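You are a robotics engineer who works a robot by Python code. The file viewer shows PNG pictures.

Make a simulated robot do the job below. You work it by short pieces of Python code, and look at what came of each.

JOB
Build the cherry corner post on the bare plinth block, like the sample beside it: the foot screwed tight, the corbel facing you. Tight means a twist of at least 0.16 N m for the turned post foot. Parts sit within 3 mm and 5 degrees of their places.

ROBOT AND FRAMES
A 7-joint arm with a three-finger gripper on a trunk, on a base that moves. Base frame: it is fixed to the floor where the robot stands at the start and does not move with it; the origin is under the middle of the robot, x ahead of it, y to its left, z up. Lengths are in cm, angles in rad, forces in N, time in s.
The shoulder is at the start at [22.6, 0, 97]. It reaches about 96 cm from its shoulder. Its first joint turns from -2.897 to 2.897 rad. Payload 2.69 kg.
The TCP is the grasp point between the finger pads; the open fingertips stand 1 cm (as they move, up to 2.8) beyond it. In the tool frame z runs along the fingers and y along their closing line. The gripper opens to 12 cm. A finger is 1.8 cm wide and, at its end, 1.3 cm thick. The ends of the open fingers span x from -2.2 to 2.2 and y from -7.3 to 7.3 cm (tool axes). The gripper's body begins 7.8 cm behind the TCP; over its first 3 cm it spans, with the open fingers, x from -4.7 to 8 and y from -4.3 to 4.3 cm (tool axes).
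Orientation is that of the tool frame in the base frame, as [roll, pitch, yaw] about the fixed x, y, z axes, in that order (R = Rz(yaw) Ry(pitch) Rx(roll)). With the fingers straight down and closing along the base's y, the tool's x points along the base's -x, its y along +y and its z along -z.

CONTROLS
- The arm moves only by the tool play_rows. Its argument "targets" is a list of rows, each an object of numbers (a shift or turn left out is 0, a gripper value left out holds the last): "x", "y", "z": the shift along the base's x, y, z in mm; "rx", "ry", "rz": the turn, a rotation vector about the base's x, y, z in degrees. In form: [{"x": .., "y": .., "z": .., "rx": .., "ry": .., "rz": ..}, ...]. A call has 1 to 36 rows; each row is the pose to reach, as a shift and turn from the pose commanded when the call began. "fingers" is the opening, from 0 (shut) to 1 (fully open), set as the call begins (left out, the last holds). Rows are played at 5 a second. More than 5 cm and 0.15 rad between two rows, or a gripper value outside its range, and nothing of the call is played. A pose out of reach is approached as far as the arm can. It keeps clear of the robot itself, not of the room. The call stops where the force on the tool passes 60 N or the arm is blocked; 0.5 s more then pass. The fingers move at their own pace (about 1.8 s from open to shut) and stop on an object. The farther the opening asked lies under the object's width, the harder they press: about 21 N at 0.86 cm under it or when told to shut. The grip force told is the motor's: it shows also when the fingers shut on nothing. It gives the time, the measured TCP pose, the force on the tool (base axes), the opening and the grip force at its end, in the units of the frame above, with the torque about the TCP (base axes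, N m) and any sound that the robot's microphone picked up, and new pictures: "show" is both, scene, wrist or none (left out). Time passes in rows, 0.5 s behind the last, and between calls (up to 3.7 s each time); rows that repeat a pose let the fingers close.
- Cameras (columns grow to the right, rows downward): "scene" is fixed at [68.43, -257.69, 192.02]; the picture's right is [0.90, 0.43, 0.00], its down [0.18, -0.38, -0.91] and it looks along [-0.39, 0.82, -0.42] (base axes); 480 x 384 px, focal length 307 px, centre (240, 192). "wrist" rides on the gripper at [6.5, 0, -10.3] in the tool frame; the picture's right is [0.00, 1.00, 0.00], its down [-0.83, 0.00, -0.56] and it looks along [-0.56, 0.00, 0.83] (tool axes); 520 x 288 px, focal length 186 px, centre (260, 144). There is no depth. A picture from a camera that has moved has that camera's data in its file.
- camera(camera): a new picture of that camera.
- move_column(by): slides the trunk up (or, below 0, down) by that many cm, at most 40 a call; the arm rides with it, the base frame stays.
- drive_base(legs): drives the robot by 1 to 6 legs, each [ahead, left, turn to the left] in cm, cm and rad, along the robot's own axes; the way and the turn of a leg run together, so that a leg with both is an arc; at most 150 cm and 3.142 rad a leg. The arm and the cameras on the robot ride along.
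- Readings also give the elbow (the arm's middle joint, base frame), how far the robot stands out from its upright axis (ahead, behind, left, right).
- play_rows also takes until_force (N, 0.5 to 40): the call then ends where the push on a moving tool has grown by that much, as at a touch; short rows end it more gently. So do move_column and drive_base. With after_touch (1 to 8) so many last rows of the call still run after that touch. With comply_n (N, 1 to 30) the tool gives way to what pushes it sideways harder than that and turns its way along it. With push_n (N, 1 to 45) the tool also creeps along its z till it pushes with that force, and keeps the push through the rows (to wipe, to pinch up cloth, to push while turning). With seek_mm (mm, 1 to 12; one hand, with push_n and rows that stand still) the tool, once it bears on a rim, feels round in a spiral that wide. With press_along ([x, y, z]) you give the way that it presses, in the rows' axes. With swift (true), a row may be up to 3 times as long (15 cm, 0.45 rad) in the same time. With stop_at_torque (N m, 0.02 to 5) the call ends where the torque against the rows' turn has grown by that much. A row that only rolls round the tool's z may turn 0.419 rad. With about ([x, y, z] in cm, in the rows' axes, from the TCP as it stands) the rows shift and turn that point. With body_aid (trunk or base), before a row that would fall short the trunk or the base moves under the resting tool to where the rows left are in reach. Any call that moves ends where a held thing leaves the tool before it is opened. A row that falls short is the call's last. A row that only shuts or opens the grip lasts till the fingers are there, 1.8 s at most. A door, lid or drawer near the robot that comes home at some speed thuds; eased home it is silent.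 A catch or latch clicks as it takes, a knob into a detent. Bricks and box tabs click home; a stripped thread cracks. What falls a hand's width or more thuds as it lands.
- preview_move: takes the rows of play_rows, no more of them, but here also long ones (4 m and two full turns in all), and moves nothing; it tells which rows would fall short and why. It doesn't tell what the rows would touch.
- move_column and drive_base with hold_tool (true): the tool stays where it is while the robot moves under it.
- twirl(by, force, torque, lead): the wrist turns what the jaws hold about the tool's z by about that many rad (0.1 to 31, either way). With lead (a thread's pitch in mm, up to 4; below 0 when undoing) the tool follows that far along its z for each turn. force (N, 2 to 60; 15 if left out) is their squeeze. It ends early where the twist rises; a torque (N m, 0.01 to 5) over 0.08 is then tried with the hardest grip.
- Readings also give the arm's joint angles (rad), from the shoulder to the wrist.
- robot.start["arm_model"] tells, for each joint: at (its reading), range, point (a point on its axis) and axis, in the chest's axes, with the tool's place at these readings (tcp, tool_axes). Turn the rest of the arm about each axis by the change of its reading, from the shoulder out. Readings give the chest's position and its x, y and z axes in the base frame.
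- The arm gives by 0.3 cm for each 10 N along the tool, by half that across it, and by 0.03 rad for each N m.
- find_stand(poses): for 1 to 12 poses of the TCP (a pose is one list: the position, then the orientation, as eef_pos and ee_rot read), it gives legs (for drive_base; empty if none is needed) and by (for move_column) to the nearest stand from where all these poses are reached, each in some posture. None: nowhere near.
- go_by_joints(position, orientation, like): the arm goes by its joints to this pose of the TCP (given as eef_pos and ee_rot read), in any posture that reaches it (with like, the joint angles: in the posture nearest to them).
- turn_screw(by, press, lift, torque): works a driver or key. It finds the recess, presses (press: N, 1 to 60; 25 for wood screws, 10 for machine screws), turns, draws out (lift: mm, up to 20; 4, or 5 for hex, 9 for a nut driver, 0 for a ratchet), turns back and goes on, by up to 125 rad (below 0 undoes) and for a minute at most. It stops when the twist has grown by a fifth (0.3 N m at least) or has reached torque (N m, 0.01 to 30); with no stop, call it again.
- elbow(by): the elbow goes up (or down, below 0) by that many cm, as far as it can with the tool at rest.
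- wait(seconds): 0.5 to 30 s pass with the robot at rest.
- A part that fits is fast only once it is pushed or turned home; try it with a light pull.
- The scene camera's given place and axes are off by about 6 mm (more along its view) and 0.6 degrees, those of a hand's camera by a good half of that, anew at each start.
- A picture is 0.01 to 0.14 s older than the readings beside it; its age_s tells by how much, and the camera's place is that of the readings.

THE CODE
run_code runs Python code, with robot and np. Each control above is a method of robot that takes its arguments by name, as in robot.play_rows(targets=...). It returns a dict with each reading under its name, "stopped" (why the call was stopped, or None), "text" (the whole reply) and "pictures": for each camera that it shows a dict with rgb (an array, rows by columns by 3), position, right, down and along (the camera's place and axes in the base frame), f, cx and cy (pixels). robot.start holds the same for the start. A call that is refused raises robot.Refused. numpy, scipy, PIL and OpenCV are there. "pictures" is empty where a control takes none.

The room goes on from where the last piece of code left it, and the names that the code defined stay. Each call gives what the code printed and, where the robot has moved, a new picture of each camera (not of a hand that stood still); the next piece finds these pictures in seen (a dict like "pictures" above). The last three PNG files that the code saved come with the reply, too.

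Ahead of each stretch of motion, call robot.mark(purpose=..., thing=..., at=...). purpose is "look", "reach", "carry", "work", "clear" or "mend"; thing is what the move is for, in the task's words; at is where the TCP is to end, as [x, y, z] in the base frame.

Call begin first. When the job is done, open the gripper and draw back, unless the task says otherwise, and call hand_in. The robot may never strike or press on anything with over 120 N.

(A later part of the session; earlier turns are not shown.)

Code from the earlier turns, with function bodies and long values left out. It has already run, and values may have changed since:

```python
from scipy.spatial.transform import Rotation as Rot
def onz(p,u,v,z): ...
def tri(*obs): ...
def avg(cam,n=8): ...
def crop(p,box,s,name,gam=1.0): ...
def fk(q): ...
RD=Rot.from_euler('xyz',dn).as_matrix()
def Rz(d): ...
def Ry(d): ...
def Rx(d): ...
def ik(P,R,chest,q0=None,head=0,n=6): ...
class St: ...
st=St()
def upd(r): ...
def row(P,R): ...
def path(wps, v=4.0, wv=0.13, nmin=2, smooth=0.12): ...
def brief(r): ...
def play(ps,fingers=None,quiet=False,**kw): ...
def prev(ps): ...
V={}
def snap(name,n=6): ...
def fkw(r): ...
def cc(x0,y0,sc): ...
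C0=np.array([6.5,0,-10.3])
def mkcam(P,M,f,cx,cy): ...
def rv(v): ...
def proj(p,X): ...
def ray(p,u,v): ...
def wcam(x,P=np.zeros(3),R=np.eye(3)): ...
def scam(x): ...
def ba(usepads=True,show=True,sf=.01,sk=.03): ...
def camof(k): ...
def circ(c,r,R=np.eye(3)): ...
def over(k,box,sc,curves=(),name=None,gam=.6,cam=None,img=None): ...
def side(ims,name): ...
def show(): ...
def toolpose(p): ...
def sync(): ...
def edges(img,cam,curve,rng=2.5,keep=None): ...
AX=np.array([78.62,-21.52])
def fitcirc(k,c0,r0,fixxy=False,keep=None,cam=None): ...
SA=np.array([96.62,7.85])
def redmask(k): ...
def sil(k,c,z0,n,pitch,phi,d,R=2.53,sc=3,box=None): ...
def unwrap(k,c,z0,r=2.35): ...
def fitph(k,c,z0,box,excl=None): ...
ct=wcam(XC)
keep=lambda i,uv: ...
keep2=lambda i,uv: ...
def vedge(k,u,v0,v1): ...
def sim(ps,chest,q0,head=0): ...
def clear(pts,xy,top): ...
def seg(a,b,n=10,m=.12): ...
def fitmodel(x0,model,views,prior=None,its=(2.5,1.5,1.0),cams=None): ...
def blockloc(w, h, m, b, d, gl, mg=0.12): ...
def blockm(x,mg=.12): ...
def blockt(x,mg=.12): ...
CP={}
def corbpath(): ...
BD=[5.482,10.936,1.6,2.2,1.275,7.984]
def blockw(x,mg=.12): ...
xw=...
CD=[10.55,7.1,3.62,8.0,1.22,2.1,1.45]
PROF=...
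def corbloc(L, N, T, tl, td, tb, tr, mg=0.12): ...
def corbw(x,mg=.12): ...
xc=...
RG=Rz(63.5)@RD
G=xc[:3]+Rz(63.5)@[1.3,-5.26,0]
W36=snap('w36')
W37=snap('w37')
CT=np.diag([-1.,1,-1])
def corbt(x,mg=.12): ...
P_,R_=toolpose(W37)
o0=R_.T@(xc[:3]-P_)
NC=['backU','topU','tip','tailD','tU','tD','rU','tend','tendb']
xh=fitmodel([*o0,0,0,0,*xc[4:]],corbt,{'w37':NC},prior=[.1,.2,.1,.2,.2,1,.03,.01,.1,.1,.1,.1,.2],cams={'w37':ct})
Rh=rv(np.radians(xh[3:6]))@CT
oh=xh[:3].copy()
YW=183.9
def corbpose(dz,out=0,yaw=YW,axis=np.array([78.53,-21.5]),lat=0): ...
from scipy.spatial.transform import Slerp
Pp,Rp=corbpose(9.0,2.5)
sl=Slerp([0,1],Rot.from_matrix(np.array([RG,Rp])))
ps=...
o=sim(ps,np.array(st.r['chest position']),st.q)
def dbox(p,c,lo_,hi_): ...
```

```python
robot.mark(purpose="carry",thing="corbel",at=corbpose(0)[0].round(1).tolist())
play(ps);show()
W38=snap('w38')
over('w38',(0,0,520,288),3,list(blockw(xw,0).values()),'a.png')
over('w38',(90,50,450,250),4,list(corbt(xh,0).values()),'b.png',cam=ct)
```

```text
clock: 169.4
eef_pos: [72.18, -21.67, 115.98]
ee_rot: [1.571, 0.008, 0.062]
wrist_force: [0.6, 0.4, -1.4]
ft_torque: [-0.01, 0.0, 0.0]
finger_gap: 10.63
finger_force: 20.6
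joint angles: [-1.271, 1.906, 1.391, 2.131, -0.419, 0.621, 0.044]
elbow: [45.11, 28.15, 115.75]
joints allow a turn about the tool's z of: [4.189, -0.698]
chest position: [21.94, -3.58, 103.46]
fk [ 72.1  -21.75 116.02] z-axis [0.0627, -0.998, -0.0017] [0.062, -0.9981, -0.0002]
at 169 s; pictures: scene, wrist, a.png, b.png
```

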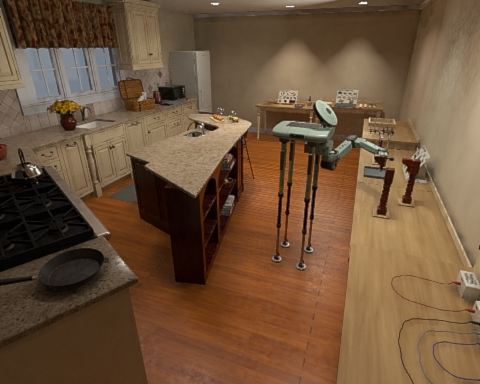

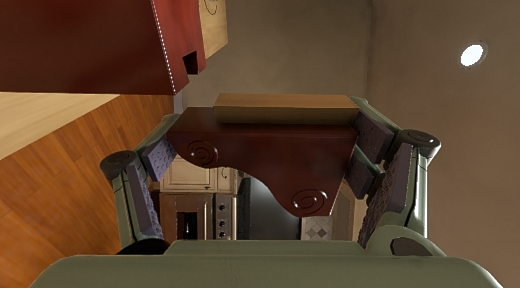

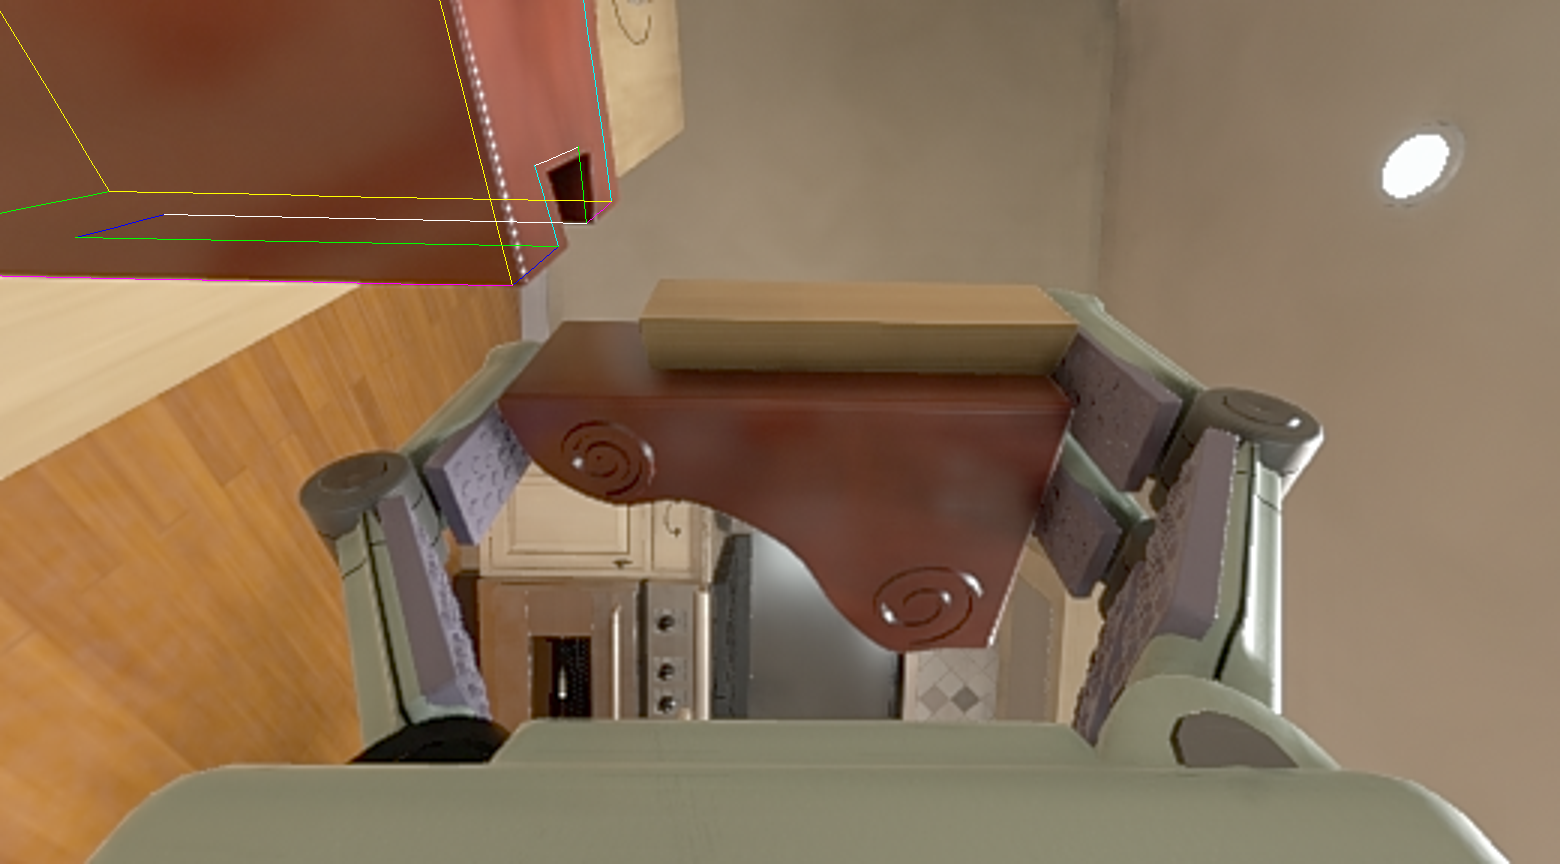

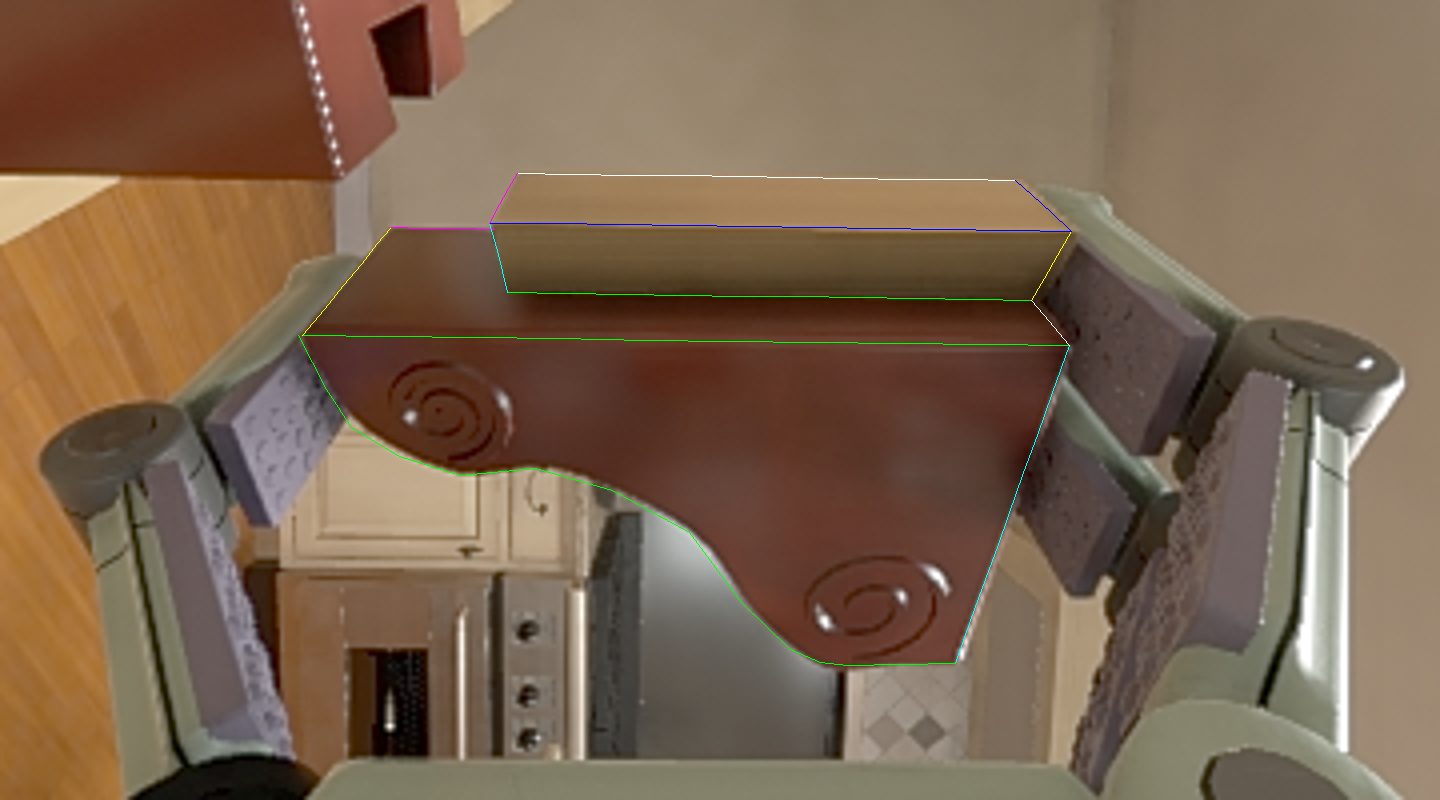

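```python
oh[2]=0.55
P_,R_=toolpose(W38);off=0.7*(Pp-P_);print(off)
P,R=corbpose(8.65,0.25)
play(path([(P+off,R)],v=1.0),quiet=True);show();print(P,st.p,st.r['wrist_force'])
W39=snap('w39')
def blockw(x,mg=.12):
    R=rv(np.radians([x[3],x[4],0]))@Rz(x[5]);return {k:v@R.T+x[:3] for k,v in blockloc(*BD,mg=mg).items()}
BD=[5.5,11.1,1.7,2.2,1.25,8.1]
side([over('w39',(120,20,280,170),6,gam=.55),over('w39',(150,20,250,170),6,list(blockw(xw,0).values()),gam=.55)],'a.png')
```

```text
[ 0.01  0.23 -0.08]
fk [ 74.37 -21.3  115.53] z-axis [0.0623, -0.9981, -0.0007] [0.062, -0.9981, -0.0002]
[ 74.38 -21.23 115.55] [ 74.41 -21.26 115.59] [-0.2, -0.2, -1.1]
at 171 s; pictures: scene, wrist, a.png
```

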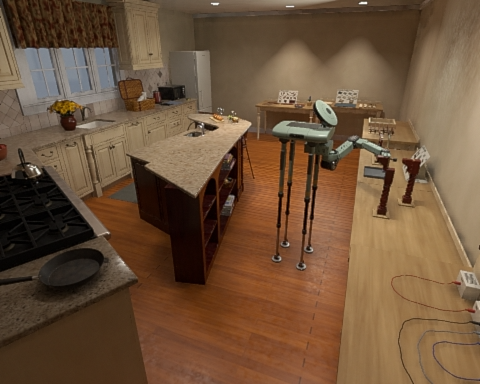

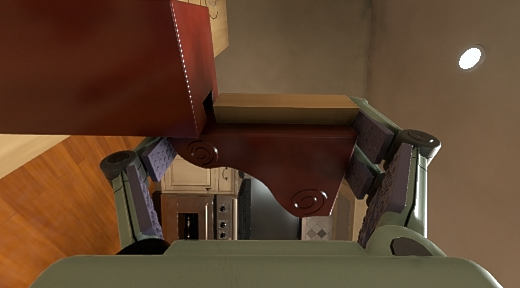

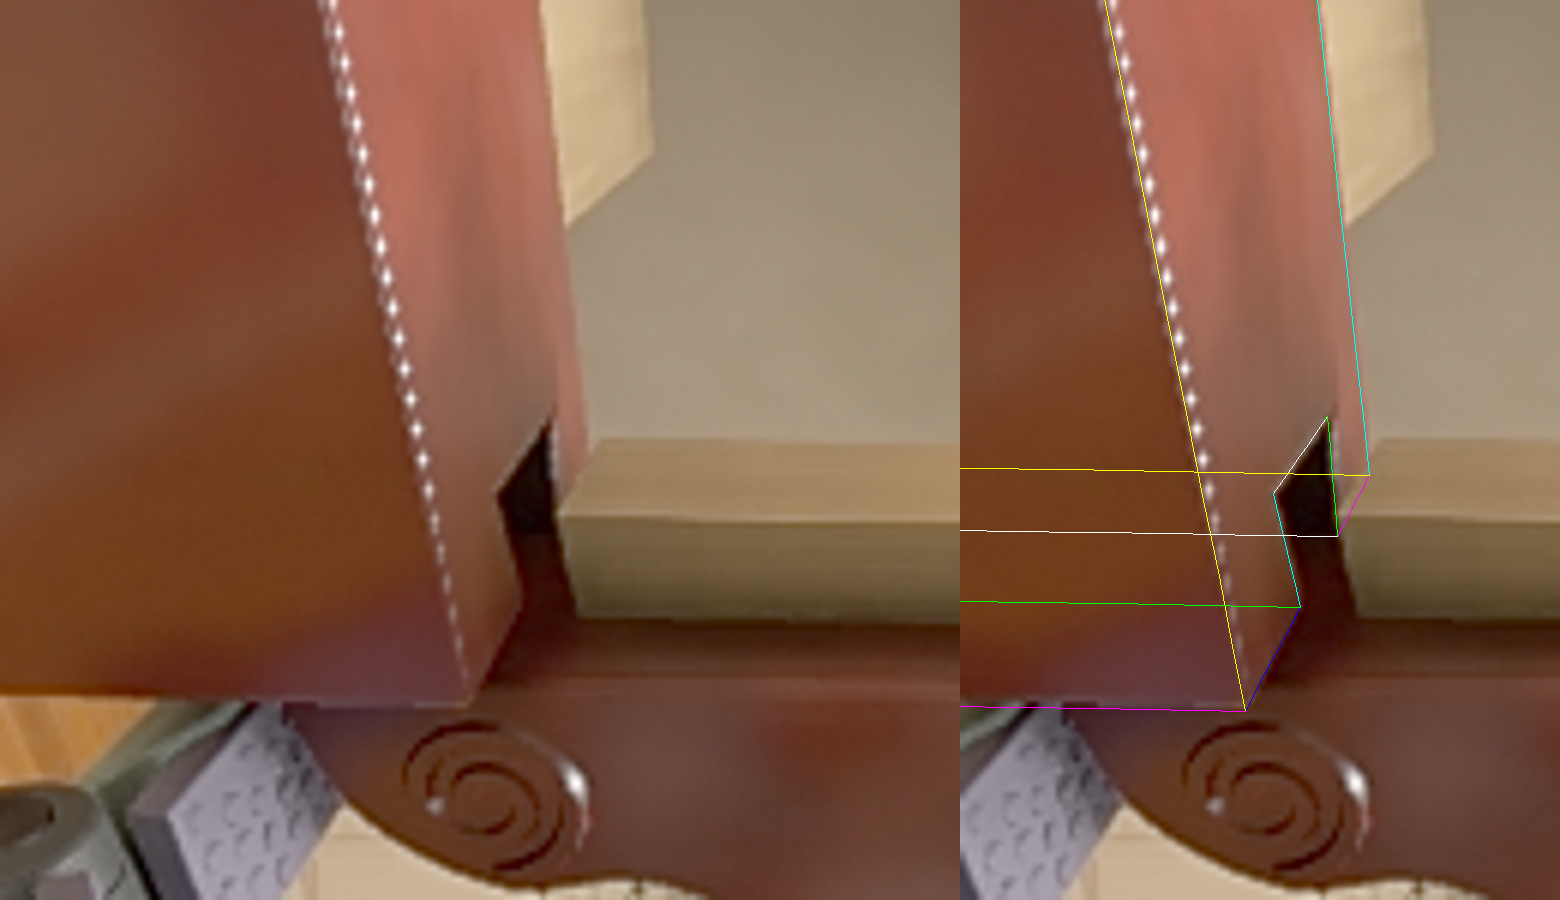

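```python
off2=off+np.array([0,.04,0])
ps=[(corbpose(dz,0.03)[0]+off2,R) for dz in [8.6,8.45]+list(np.arange(8.25,5.9,-0.25))]
play(ps,until_force=3);show()
W40=snap('w40')
over('w40',(90,20,450,250),4,list(blockw(xw,0).values()),'a.png',gam=.55)
```

```text
clock: 172.4
eef_pos: [74.48, -21.17, 114.88]
ee_rot: [1.571, 0.008, 0.062]
wrist_force: [-0.8, 0.6, 0.2]
ft_torque: [0.04, -0.04, -0.02]
finger_gap: 10.63
finger_force: 20.8
joint angles: [-1.225, 1.887, 1.436, 2.061, -0.386, 0.654, 0.047]
elbow: [46.88, 26.94, 114.97]
joints allow a turn about the tool's z of: [4.189, -0.873]
chest position: [21.93, -3.57, 103.46]
stopped in row 6: the force on the tool changed by as much as was asked; the commanded pose now lies on the row's line, as far along as the tool got
STOPPED stopped in row 6: the force on the tool changed by as much as was asked; the commanded pose now lies on the row's line, as far along as the tool got
fk [ 74.48 -21.27 115.1 ] z-axis [0.0625, -0.998, 0.0005] [0.062, -0.9981, -0.0002]
at 172 s; pictures: scene, wrist, a.png
```

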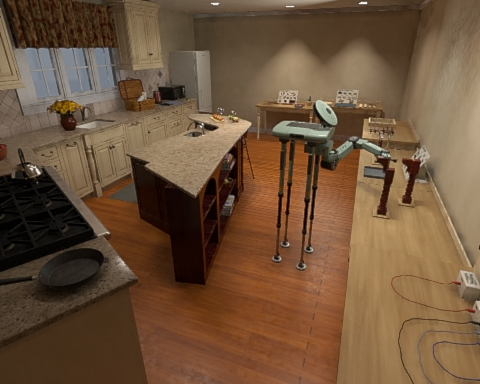

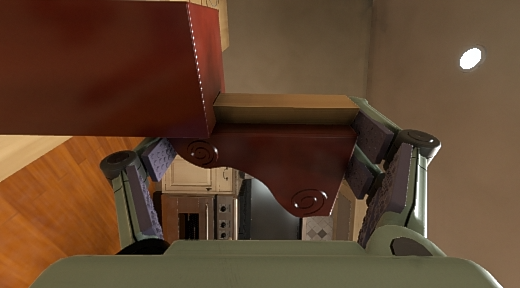

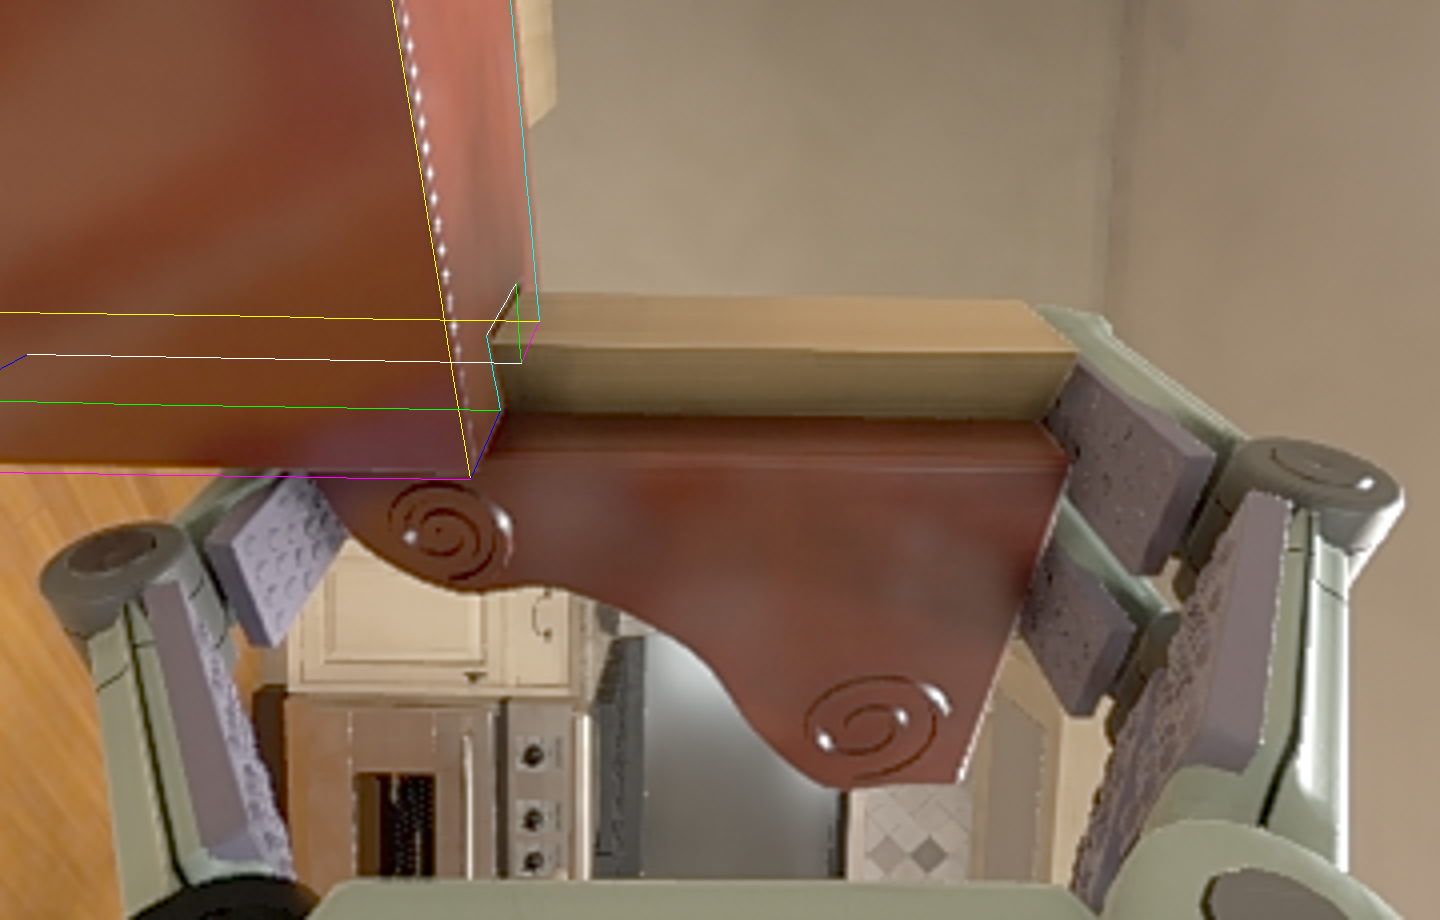

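```python
W40=snap('w40',16)
side([over(k,(192,82,232,142),16,gam=.5) for k in('w39','w40')],'a.png')
def linefit(k,u0,u1,v0,v1):
    us=np.arange(u0,u1,4);vs=[vedge(k,u,v0,v1) for u in us];return np.polyval(np.polyfit(us,vs,1),[0,200]).round(2)
print(linefit('w38',4,110,86,100),linefit('w39',4,140,128,142),linefit('w40',4,140,128,142))
for k in('w38','w39','w40'):
    uv=proj(camof(k),blockw(xw,0)['vfr']);print(np.polyval(np.polyfit(uv[:,0],uv[:,1],1),[0,200]))
print(linefit('w37',220,340,102,112),linefit('w39',220,340,102,112),linefit('w40',220,340,102,112))
```

```text
[91.92 95.73] [133.92 137.31] [134.66 137.93]
[92.39 96.09]
[135.44 138.55]
[136.68 139.84]
[103.48 105.86] [102.51 105.92] [102.68 105.97]
at 172 s; pictures: a.png
```

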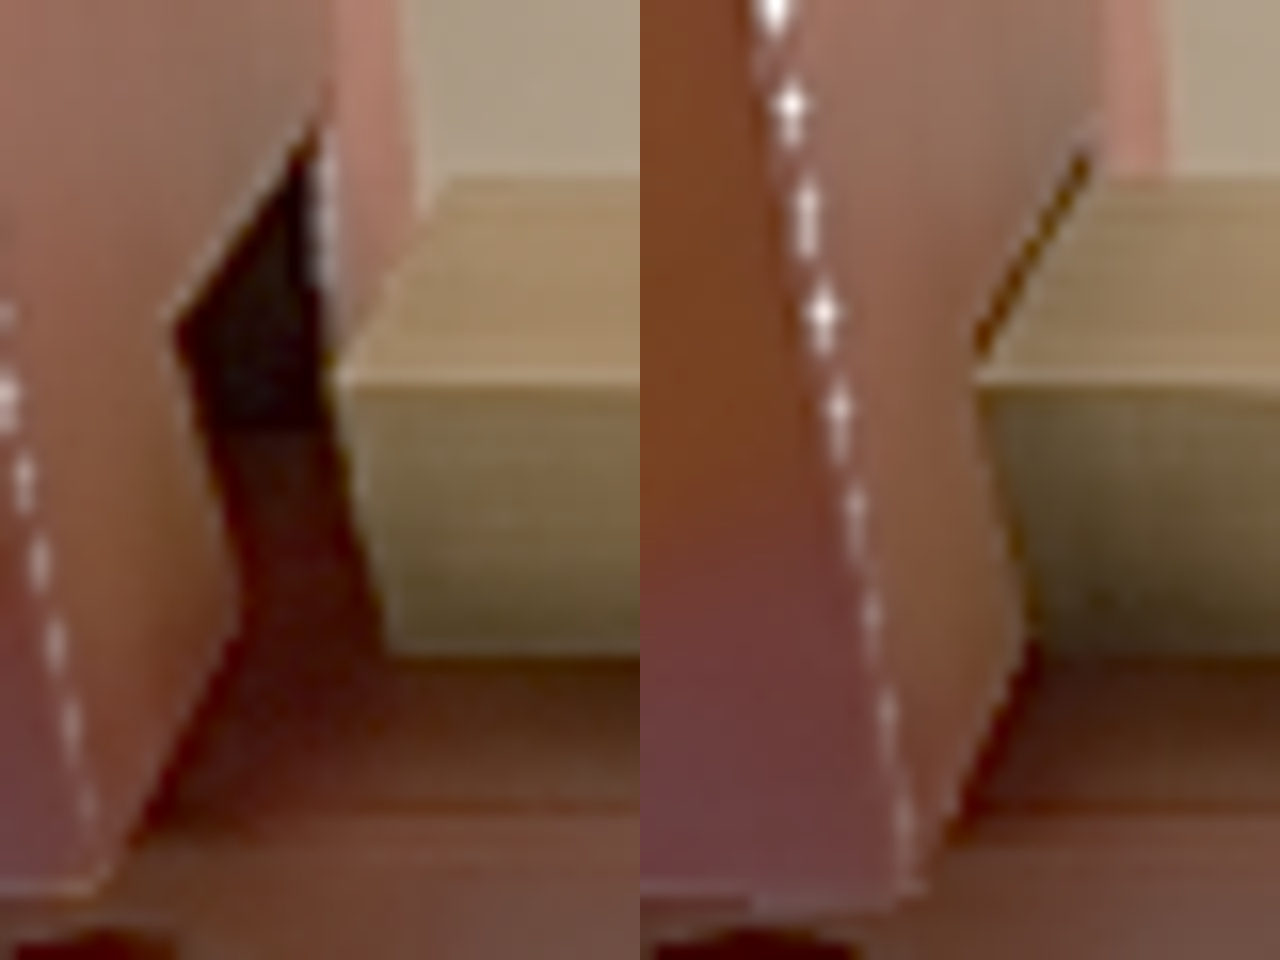

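```python
r=robot.play_rows(targets=[{"z":2.0,"x":.4},{"z":2.0,"x":1.2,"y":-.2}]);upd(r);show()
W41=snap('w41',12);print(linefit('w41',4,140,128,145))
uv=proj(camof('w41'),blockw(xw,0)['vfr']);print(np.polyval(np.polyfit(uv[:,0],uv[:,1],1),[0,200]))
r=robot.play_rows(targets=[{"z":-z} for z in np.arange(1.5,22,2.0)],until_force=3);upd(r);sync();brief(r);show()
W42=snap('w42',12)
side([over(k,(192,82,252,142),12,gam=.5) for k in('w41','w42')],'a.png')
```

```text
fk [ 74.56 -21.2  115.23] z-axis [0.0609, -0.9981, -0.0004] [0.062, -0.9981, -0.0002]
[134.93 137.28]
[137.57 140.79]
clock: 174.2
eef_pos: [74.54, -21.1, 114.96]
ee_rot: [1.571, 0.008, 0.062]
wrist_force: [-0.2, 0.1, 0.9]
ft_torque: [0.05, -0.02, -0.02]
finger_gap: 10.63
finger_force: 20.9
joint angles: [-1.223, 1.887, 1.438, 2.058, -0.382, 0.658, 0.045]
elbow: [46.92, 27.29, 114.96]
joints allow a turn about the tool's z of: [4.189, -0.873]
chest position: [21.93, -3.58, 103.46]
stopped in row 3: the force on the tool changed by as much as was asked; the commanded pose now lies on the row's line, as far along as the tool got
fk [ 74.52 -21.27 115.01] z-axis [0.0599, -0.9982, -0.0018] [0.062, -0.9981, -0.0002]
at 174 s; pictures: scene, wrist, a.png
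```

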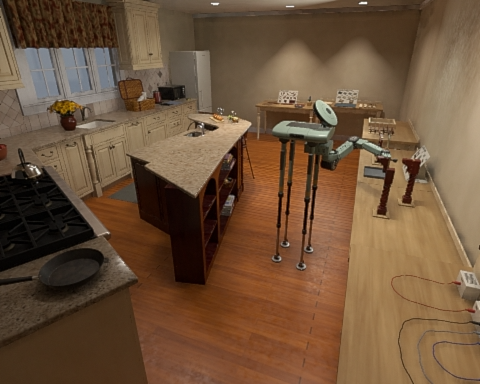

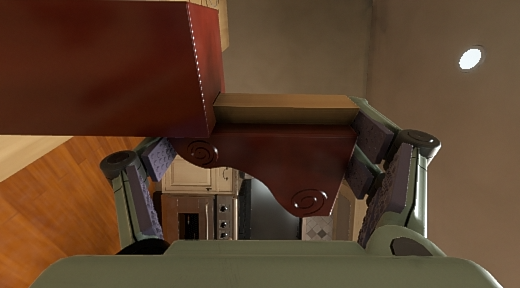

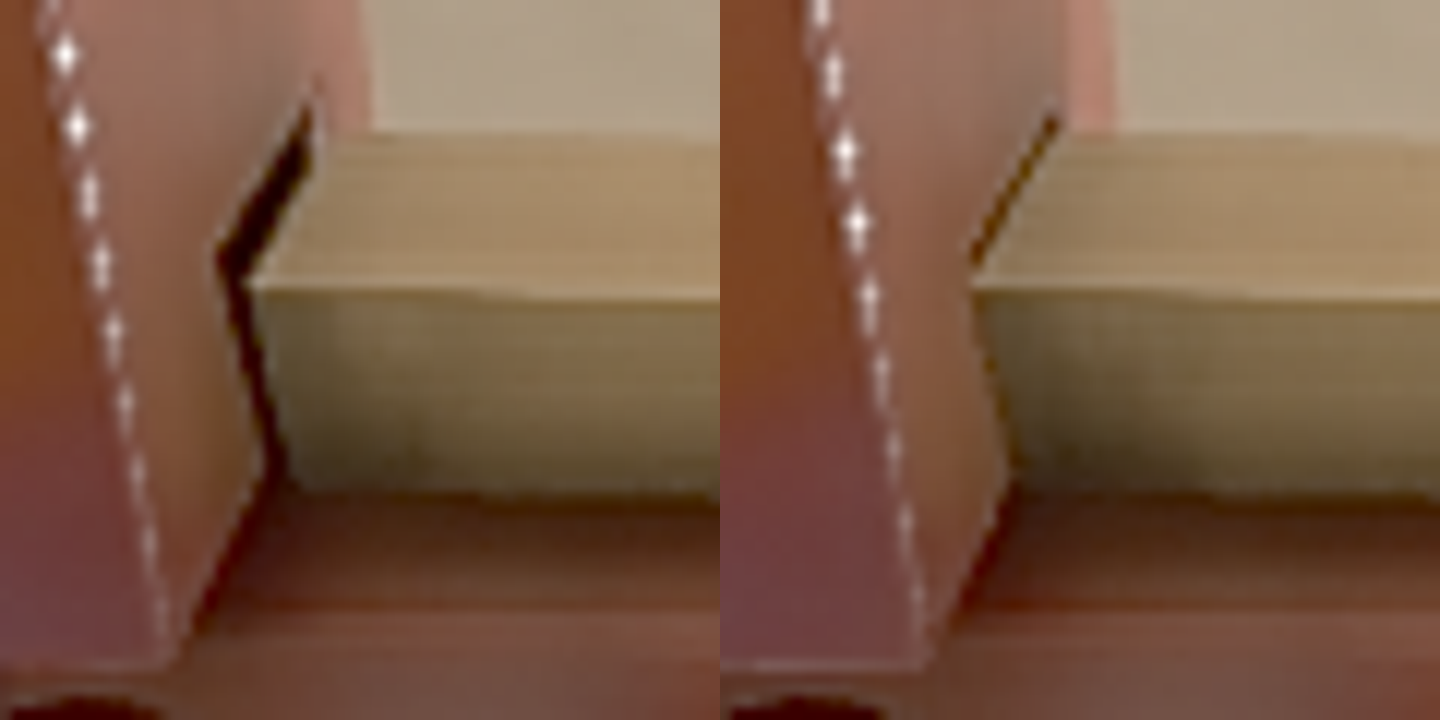

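```python
def ony(u,v,y):
    o,d=ray(ct,u,v);return o+d*(y-o[1])/d[1]
def uedge(k,v,u0,u1):
    a=np.sqrt(V[k]['rgb'][v,u0:u1]);g=(np.diff(a,axis=0)**2).sum(1);j=np.argmax(g);w_=g[max(j-1,0):j+2];return u0+1+(np.arange(max(j-1,0),max(j-1,0)+len(w_))*w_).sum()/w_.sum()
def upeak(k,v,u0,u1):
    a=V[k]['rgb'][v,u0:u1,1];j=np.argmax(a);w_=np.maximum(0,a[j-1:j+2]-np.median(a[max(j-3,0):j+4]));return u0+.5+(np.arange(j-1,j+2)*w_).sum()/w_.sum()
for k in('w40','w42'):
    vs=np.arange(14,90);far=np.polyfit(vs+.5,[uedge(k,v,214,228) for v in vs],1)
    vs=np.arange(6,110);near=np.polyfit(vs+.5,[upeak(k,v,int(187.5+v*.155)-3,int(187.5+v*.155)+4) for v in vs],1)
    for y in(-2.65,-2.7,-2.753,-2.8,-2.85):
        print(k,y,[ony(np.polyval(near,v),v,y)[[0,2]] for v in(3,137.6)],[ony(np.polyval(far,v),v,y)[[0,2]] for v in(11,97)])
g40=cc(192-40,82,16)
for nm,uv in dict(tn=(975,380),tf=(1097,178),tr=(1028,655),gn=(970,340),gf=(1098,128),mn=(1028,625),corner=(912,898)).items(): print(nm,ony(*g40(*uv),-2.753))
over('w42',(90,0,250,200),6,gam=.5,name='a.png')
```

```text
Traceback (most recent call last):
  File "code66", line 10, in <module>
    vs=np.arange(6,110);near=np.polyfit(vs+.5,[upeak(k,v,int(187.5+v*.155)-3,int(187.5+v*.155)+4) for v in vs],1)
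                                               ~~~~~^^^^^^^^^^^^^^^^^^^^^^^^^^^^^^^^^^^^^^^^^^^^^
  File "code66", line 7, in upeak
    a=V[k]['rgb'][v,u0:u1,1];j=np.argmax(a);w_=np.maximum(0,a[j-1:j+2]-np.median(a[max(j-3,0):j+4]));return u0+.5+(np.arange(j-1,j+2)*w_).sum()/w_.sum()
                                                                                                                   ~~~~~~~~~~~~~~~~~~^~~
ValueError: operands could not be broadcast together with shapes (3,) (2,)
at 174 s; pictures: none, as the robot has not moved
```

```python
def upeak(k,v,u0,u1):
    a=V[k]['rgb'][v,:,2];j=u0+np.argmax(a[u0:u1]);w_=np.maximum(1e-6,a[j-1:j+2]-np.median(a[j-3:j+4]));return .5+(np.arange(j-1,j+2)*w_).sum()/w_.sum()
for k in('w40','w42'):
    vs=np.arange(14,90);far=np.polyfit(vs+.5,[uedge(k,v,int(217.5+v*.08)-3,int(217.5+v*.08)+4) for v in vs],1)
    vs=np.arange(6,110);near=np.polyfit(vs+.5,[upeak(k,v,int(187.5+v*.155)-2,int(187.5+v*.155)+3) for v in vs],1);print(far,near)
    for y in(-2.65,-2.7,-2.753,-2.8,-2.85):
        print(k,y,[ony(np.polyval(near,v),v,y)[[0,2]] for v in(3,137.6)],[ony(np.polyval(far,v),v,y)[[0,2]] for v in(11,97)])
g40=cc(192-40,82,16)
for nm,uv in dict(tn=(975,380),tf=(1097,178),tr=(1028,655),gn=(970,340),gf=(1098,128),mn=(1028,625),corner=(912,898)).items(): print(nm,ony(*g40(*uv),-2.753))
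over('w42',(90,0,250,200),6,gam=.5,name='a.png')
```

```text
[  0.09 217.34] [  0.16 187.57]
w40 -2.65 [array([ 6.78, -2.19]), array([ 1.46, -2.29])] [array([6.75, 3.31]), array([1.63, 3.08])]
w40 -2.7 [array([ 6.79, -2.03]), array([ 1.36, -2.13])] [array([6.75, 3.58]), array([1.53, 3.35])]
w40 -2.753 [array([ 6.8 , -1.86]), array([ 1.26, -1.96])] [array([6.76, 3.87]), array([1.43, 3.64])]
w40 -2.8 [array([ 6.81, -1.71]), array([ 1.17, -1.81])] [array([6.77, 4.13]), array([1.34, 3.89])]
w40 -2.85 [array([ 6.82, -1.54]), array([ 1.07, -1.65])] [array([6.78, 4.4 ]), array([1.25, 4.16])]
[  0.09 217.13] [  0.16 187.45]
w42 -2.65 [array([ 6.78, -2.2 ]), array([ 1.44, -2.24])] [array([6.74, 3.24]), array([1.64, 3.06])]
w42 -2.7 [array([ 6.79, -2.04]), array([ 1.34, -2.08])] [array([6.75, 3.52]), array([1.54, 3.33])]
w42 -2.753 [array([ 6.8 , -1.87]), array([ 1.23, -1.91])] [array([6.76, 3.81]), array([1.44, 3.61])]
w42 -2.8 [array([ 6.81, -1.72]), array([ 1.14, -1.76])] [array([6.77, 4.06]), array([1.35, 3.87])]
w42 -2.85 [array([ 6.82, -1.56]), array([ 1.04, -1.6 ])] [array([6.78, 4.33]), array([1.26, 4.14])]
tn [ 2.36 -2.75 -0.4 ]
tf [ 2.29 -2.75  1.95]
tr [ 1.19 -2.75 -0.18]
gn [ 2.5  -2.75 -0.39]
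gf [ 2.46 -2.75  2.08]
mn [ 1.28 -2.75 -0.12]
corner [ 1.27 -2.75 -2.03]
at 174 s; pictures: a.png
```

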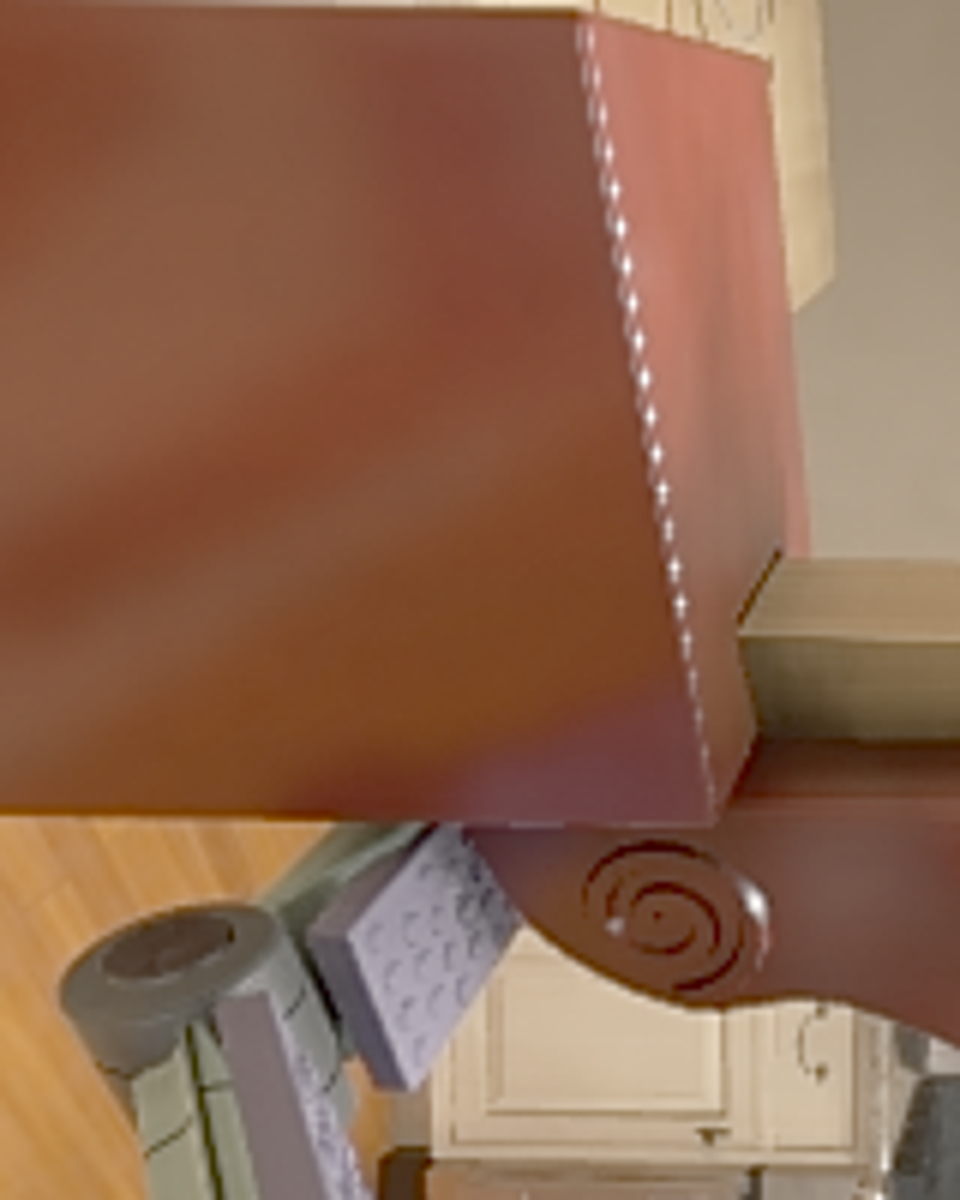

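```python
r=robot.play_rows(targets=[{"z":1.8,"x":-.8,"y":-.5},{"z":1.8,"x":-.5,"y":-2.0}]);upd(r);show()
W43=snap('w43',12);print(linefit('w43',4,140,128,145))
r=robot.play_rows(targets=[{"z":-z,"x":.2} for z in np.arange(1.5,22,2.0)],until_force=3);upd(r);sync();brief(r);show()
W44=snap('w44',12);print(linefit('w44',4,140,128,145))
for k in('w43','w44'):
    uv=proj(camof(k),blockw(xw,0)['vfr']);print(np.polyval(np.polyfit(uv[:,0],uv[:,1],1),[0,200]))
side([over(k,(192,82,252,142),12,gam=.5) for k in('w43','w44')],'a.png')
```

```text
fk [ 74.51 -21.36 115.33] z-axis [0.0617, -0.9981, -0.001] [0.0619, -0.9981, -0.0022]
[136.09 139.02]
clock: 177.5
eef_pos: [74.78, -21.19, 113.05]
ee_rot: [1.571, 0.008, 0.062]
wrist_force: [-0.8, 0.1, -1.7]
ft_torque: [-0.03, -0.01, 0.0]
finger_gap: 10.63
finger_force: 20.4
joint angles: [-1.213, 1.852, 1.47, 2.072, -0.358, 0.642, 0.07]
elbow: [47.25, 27.62, 113.51]
joints allow a turn about the tool's z of: [4.189, -1.222]
chest position: [21.94, -3.58, 103.46]
fk [ 74.66 -21.4  113.06] z-axis [0.0609, -0.9981, -0.0009] [0.062, -0.9981, -0.0002]
[134.06 145.09]
[138.23 141.41]
[141.01 144.36]
at 178 s; pictures: scene, wrist, a.png
```

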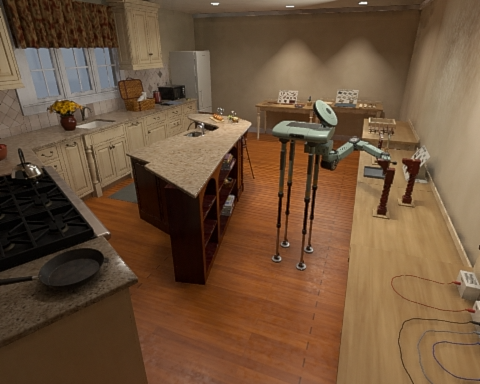

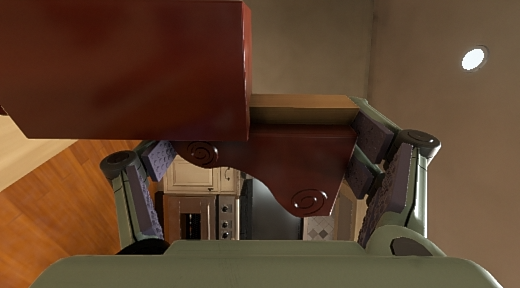

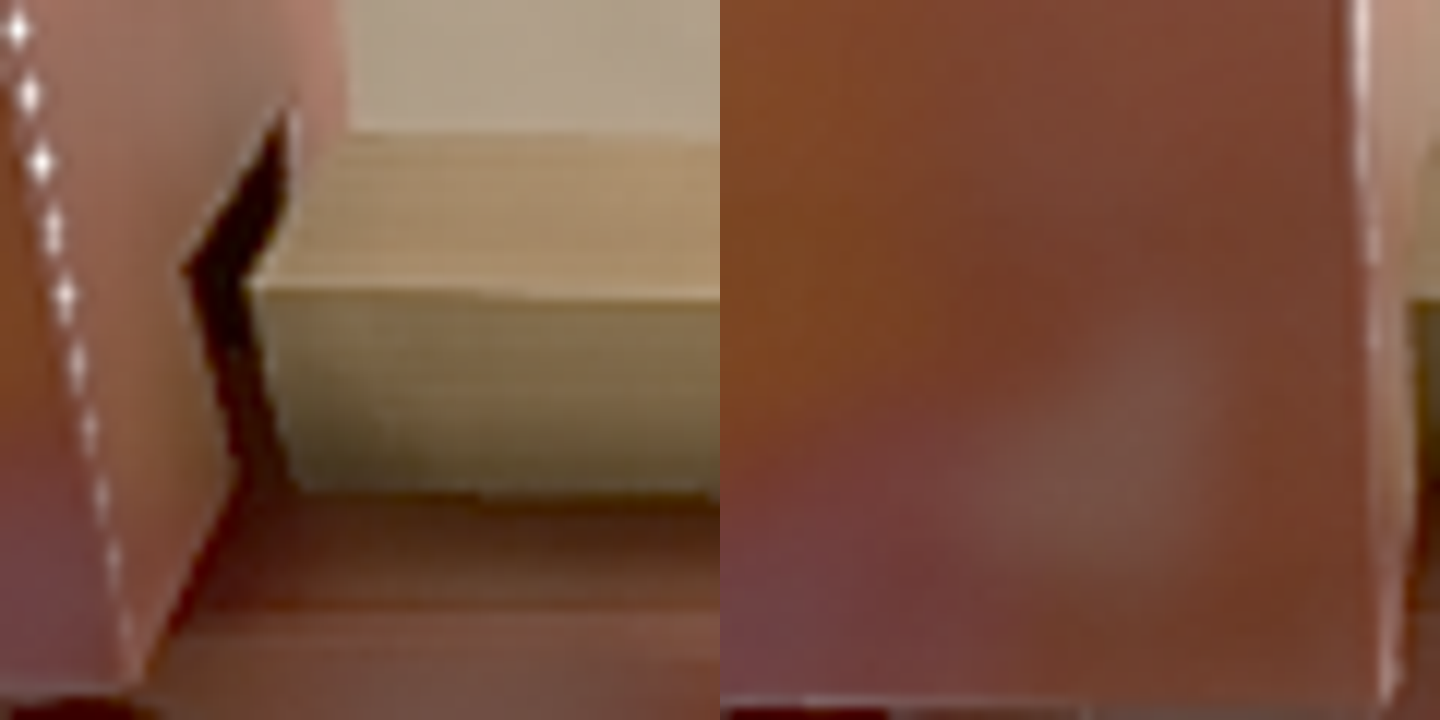

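```python
robot.mark(purpose="work",thing="corbel",at=[74.6,-21.4,107])
zs=list(np.arange(4,53,4.0))+list(np.arange(54.5,67,2.5))
r=robot.play_rows(targets=[{"z":-z,"x":-min(1.0,z/12)} for z in zs],until_force=6);upd(r);sync();brief(r);show()
W45=snap('w45',12)
over('w45',(0,0,520,288),3,list(blockw(xw,0).values()),'a.png',gam=.55)
```

```text
clock: 181.9
eef_pos: [74.52, -21.24, 106.96]
ee_rot: [1.569, 0.003, 0.062]
wrist_force: [0.4, -0.9, 0.3]
ft_torque: [-0.02, -0.03, -0.01]
finger_gap: 10.63
finger_force: 21.0
joint angles: [-1.204, 1.756, 1.578, 2.114, -0.302, 0.614, 0.173]
elbow: [47.7, 28.14, 110.24]
joints allow a turn about the tool's z of: [4.014, -3.665]
chest position: [21.94, -3.58, 103.47]
stopped in row 18: the force on the tool changed by as much as was asked; the commanded pose now lies on the row's line, as far along as the tool got
fk [ 74.34 -21.43 107.01] z-axis [0.0596, -0.9982, 0.001] [0.062, -0.9981, 0.0018]
at 182 s; pictures: scene, wrist, a.png
```

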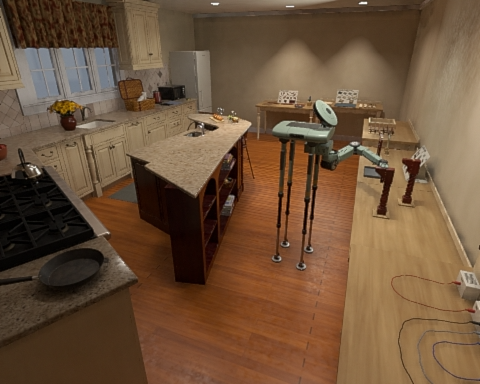

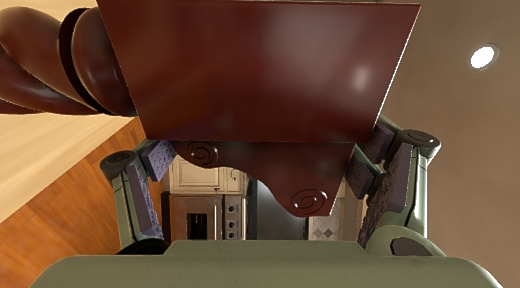

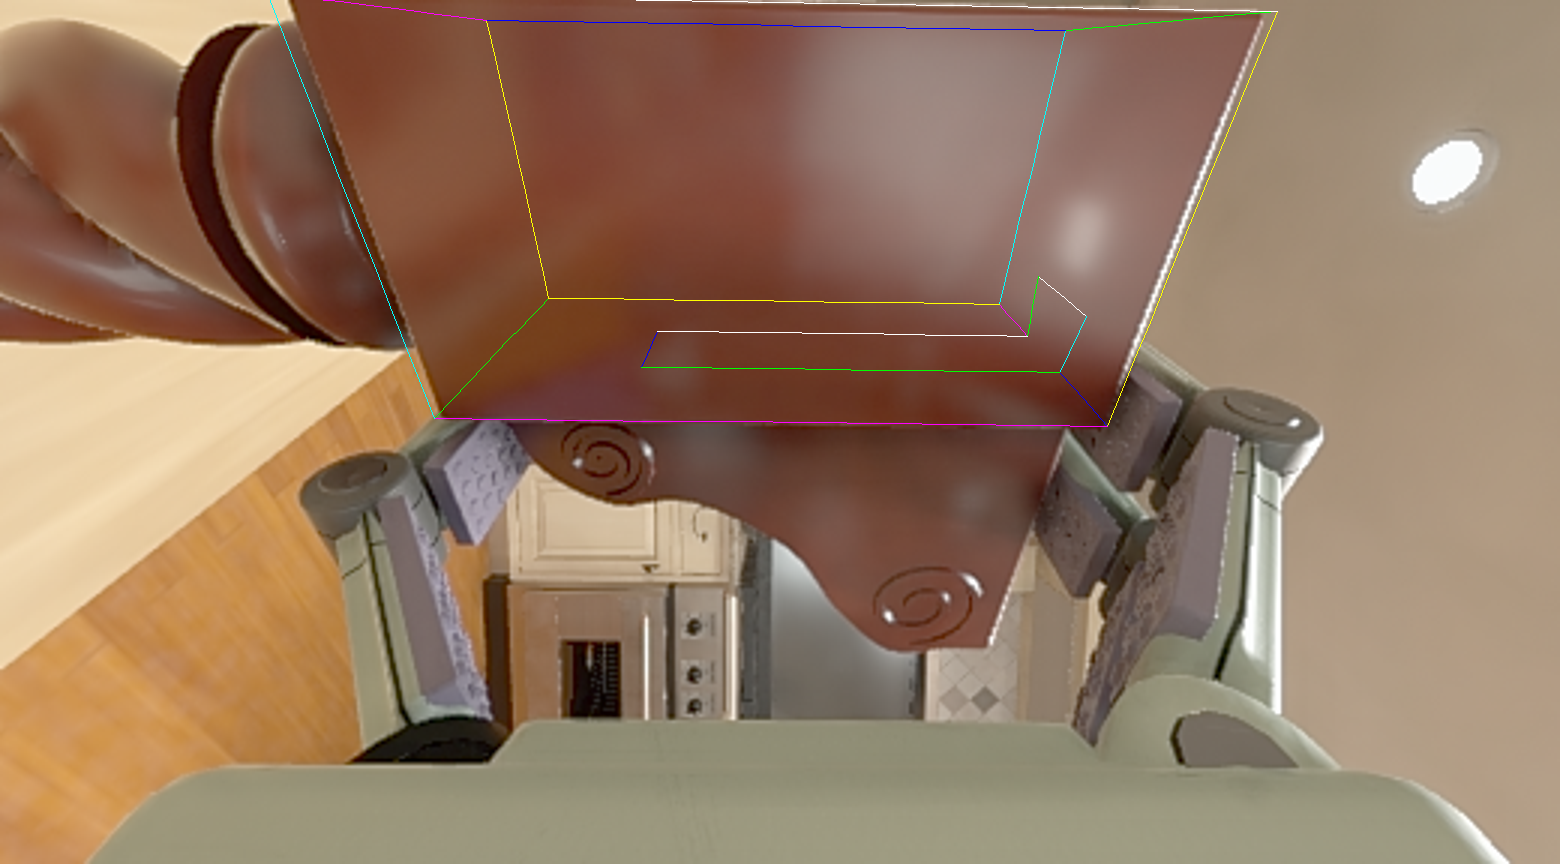

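```python
Rn=st.cR.copy();P0=st.cp.copy()
Pe=P0+Rn@[-3,1.5,-14]
robot.mark(purpose="clear",thing="corbel",at=Pe.round(1).tolist())
play([(P0,Rn)]*2,fingers=1.0);
W46=snap('w46',8)
if st.r['finger_gap']>11.7:
    play(path([(P0+Rn@[-.8,0,-5],Rn),(Pe,Rn)],v=2.5,smooth=.05));show()
W47=snap('w47',12)
def corbw2(x,mg=0):
    n=Rz(x[5])@[1,0,0];Rw=np.array([n,[0,0,1],np.cross(n,[0,0,1])]).T;T=rv(np.radians([x[3],x[4],0]))
    return {k:(v@Rw.T+n*2.76+[0,0,11.0])@T.T+x[:3] for k,v in corbloc(10.5,7.1,3.6,8,1.25,2.1,1.4,mg=mg).items()}
BD=[5.5,11.0,1.7,2.2,1.25,8.0]
over('w47',(0,0,520,288),3,list(blockw(xw,0).values())+list(corbw2(xw).values()),'a.png',gam=.55)
S1=avg('scene',8);over('S',(355,140,435,225),12,[],'b.png',img=S1)
```

```text
clock: 182.8
eef_pos: [74.52, -21.24, 106.96]
ee_rot: [1.569, 0.003, 0.062]
wrist_force: [-0.8, -0.5, -0.6]
mean force: [0.13, -0.15, -0.06]
ft_torque: [0.02, -0.01, 0.01]
finger_gap: 11.95
finger_force: 0.0
joint angles: [-1.204, 1.756, 1.578, 2.114, -0.302, 0.614, 0.173]
elbow: [47.7, 28.14, 110.24]
joints allow a turn about the tool's z of: [4.014, -3.665]
chest position: [21.94, -3.58, 103.47]
clock: 184.9
eef_pos: [70.66, -7.35, 108.45]
ee_rot: [1.569, 0.003, 0.062]
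wrist_force: [0.3, 0.0, 0.3]
ft_torque: [0.0, -0.01, 0.03]
finger_gap: 11.95
finger_force: 0.1
joint angles: [-1.543, 1.782, 1.557, 2.087, -0.255, 0.974, 0.11]
elbow: [36.76, 31.69, 111.12]
joints allow a turn about the tool's z of: [4.014, -0.524]
chest position: [21.94, -3.58, 103.49]
fk [ 70.55  -7.53 108.48] z-axis [0.0598, -0.9982, 0.0012] [0.062, -0.9981, 0.0018]
at 185 s; pictures: scene, wrist, a.png, b.png
```

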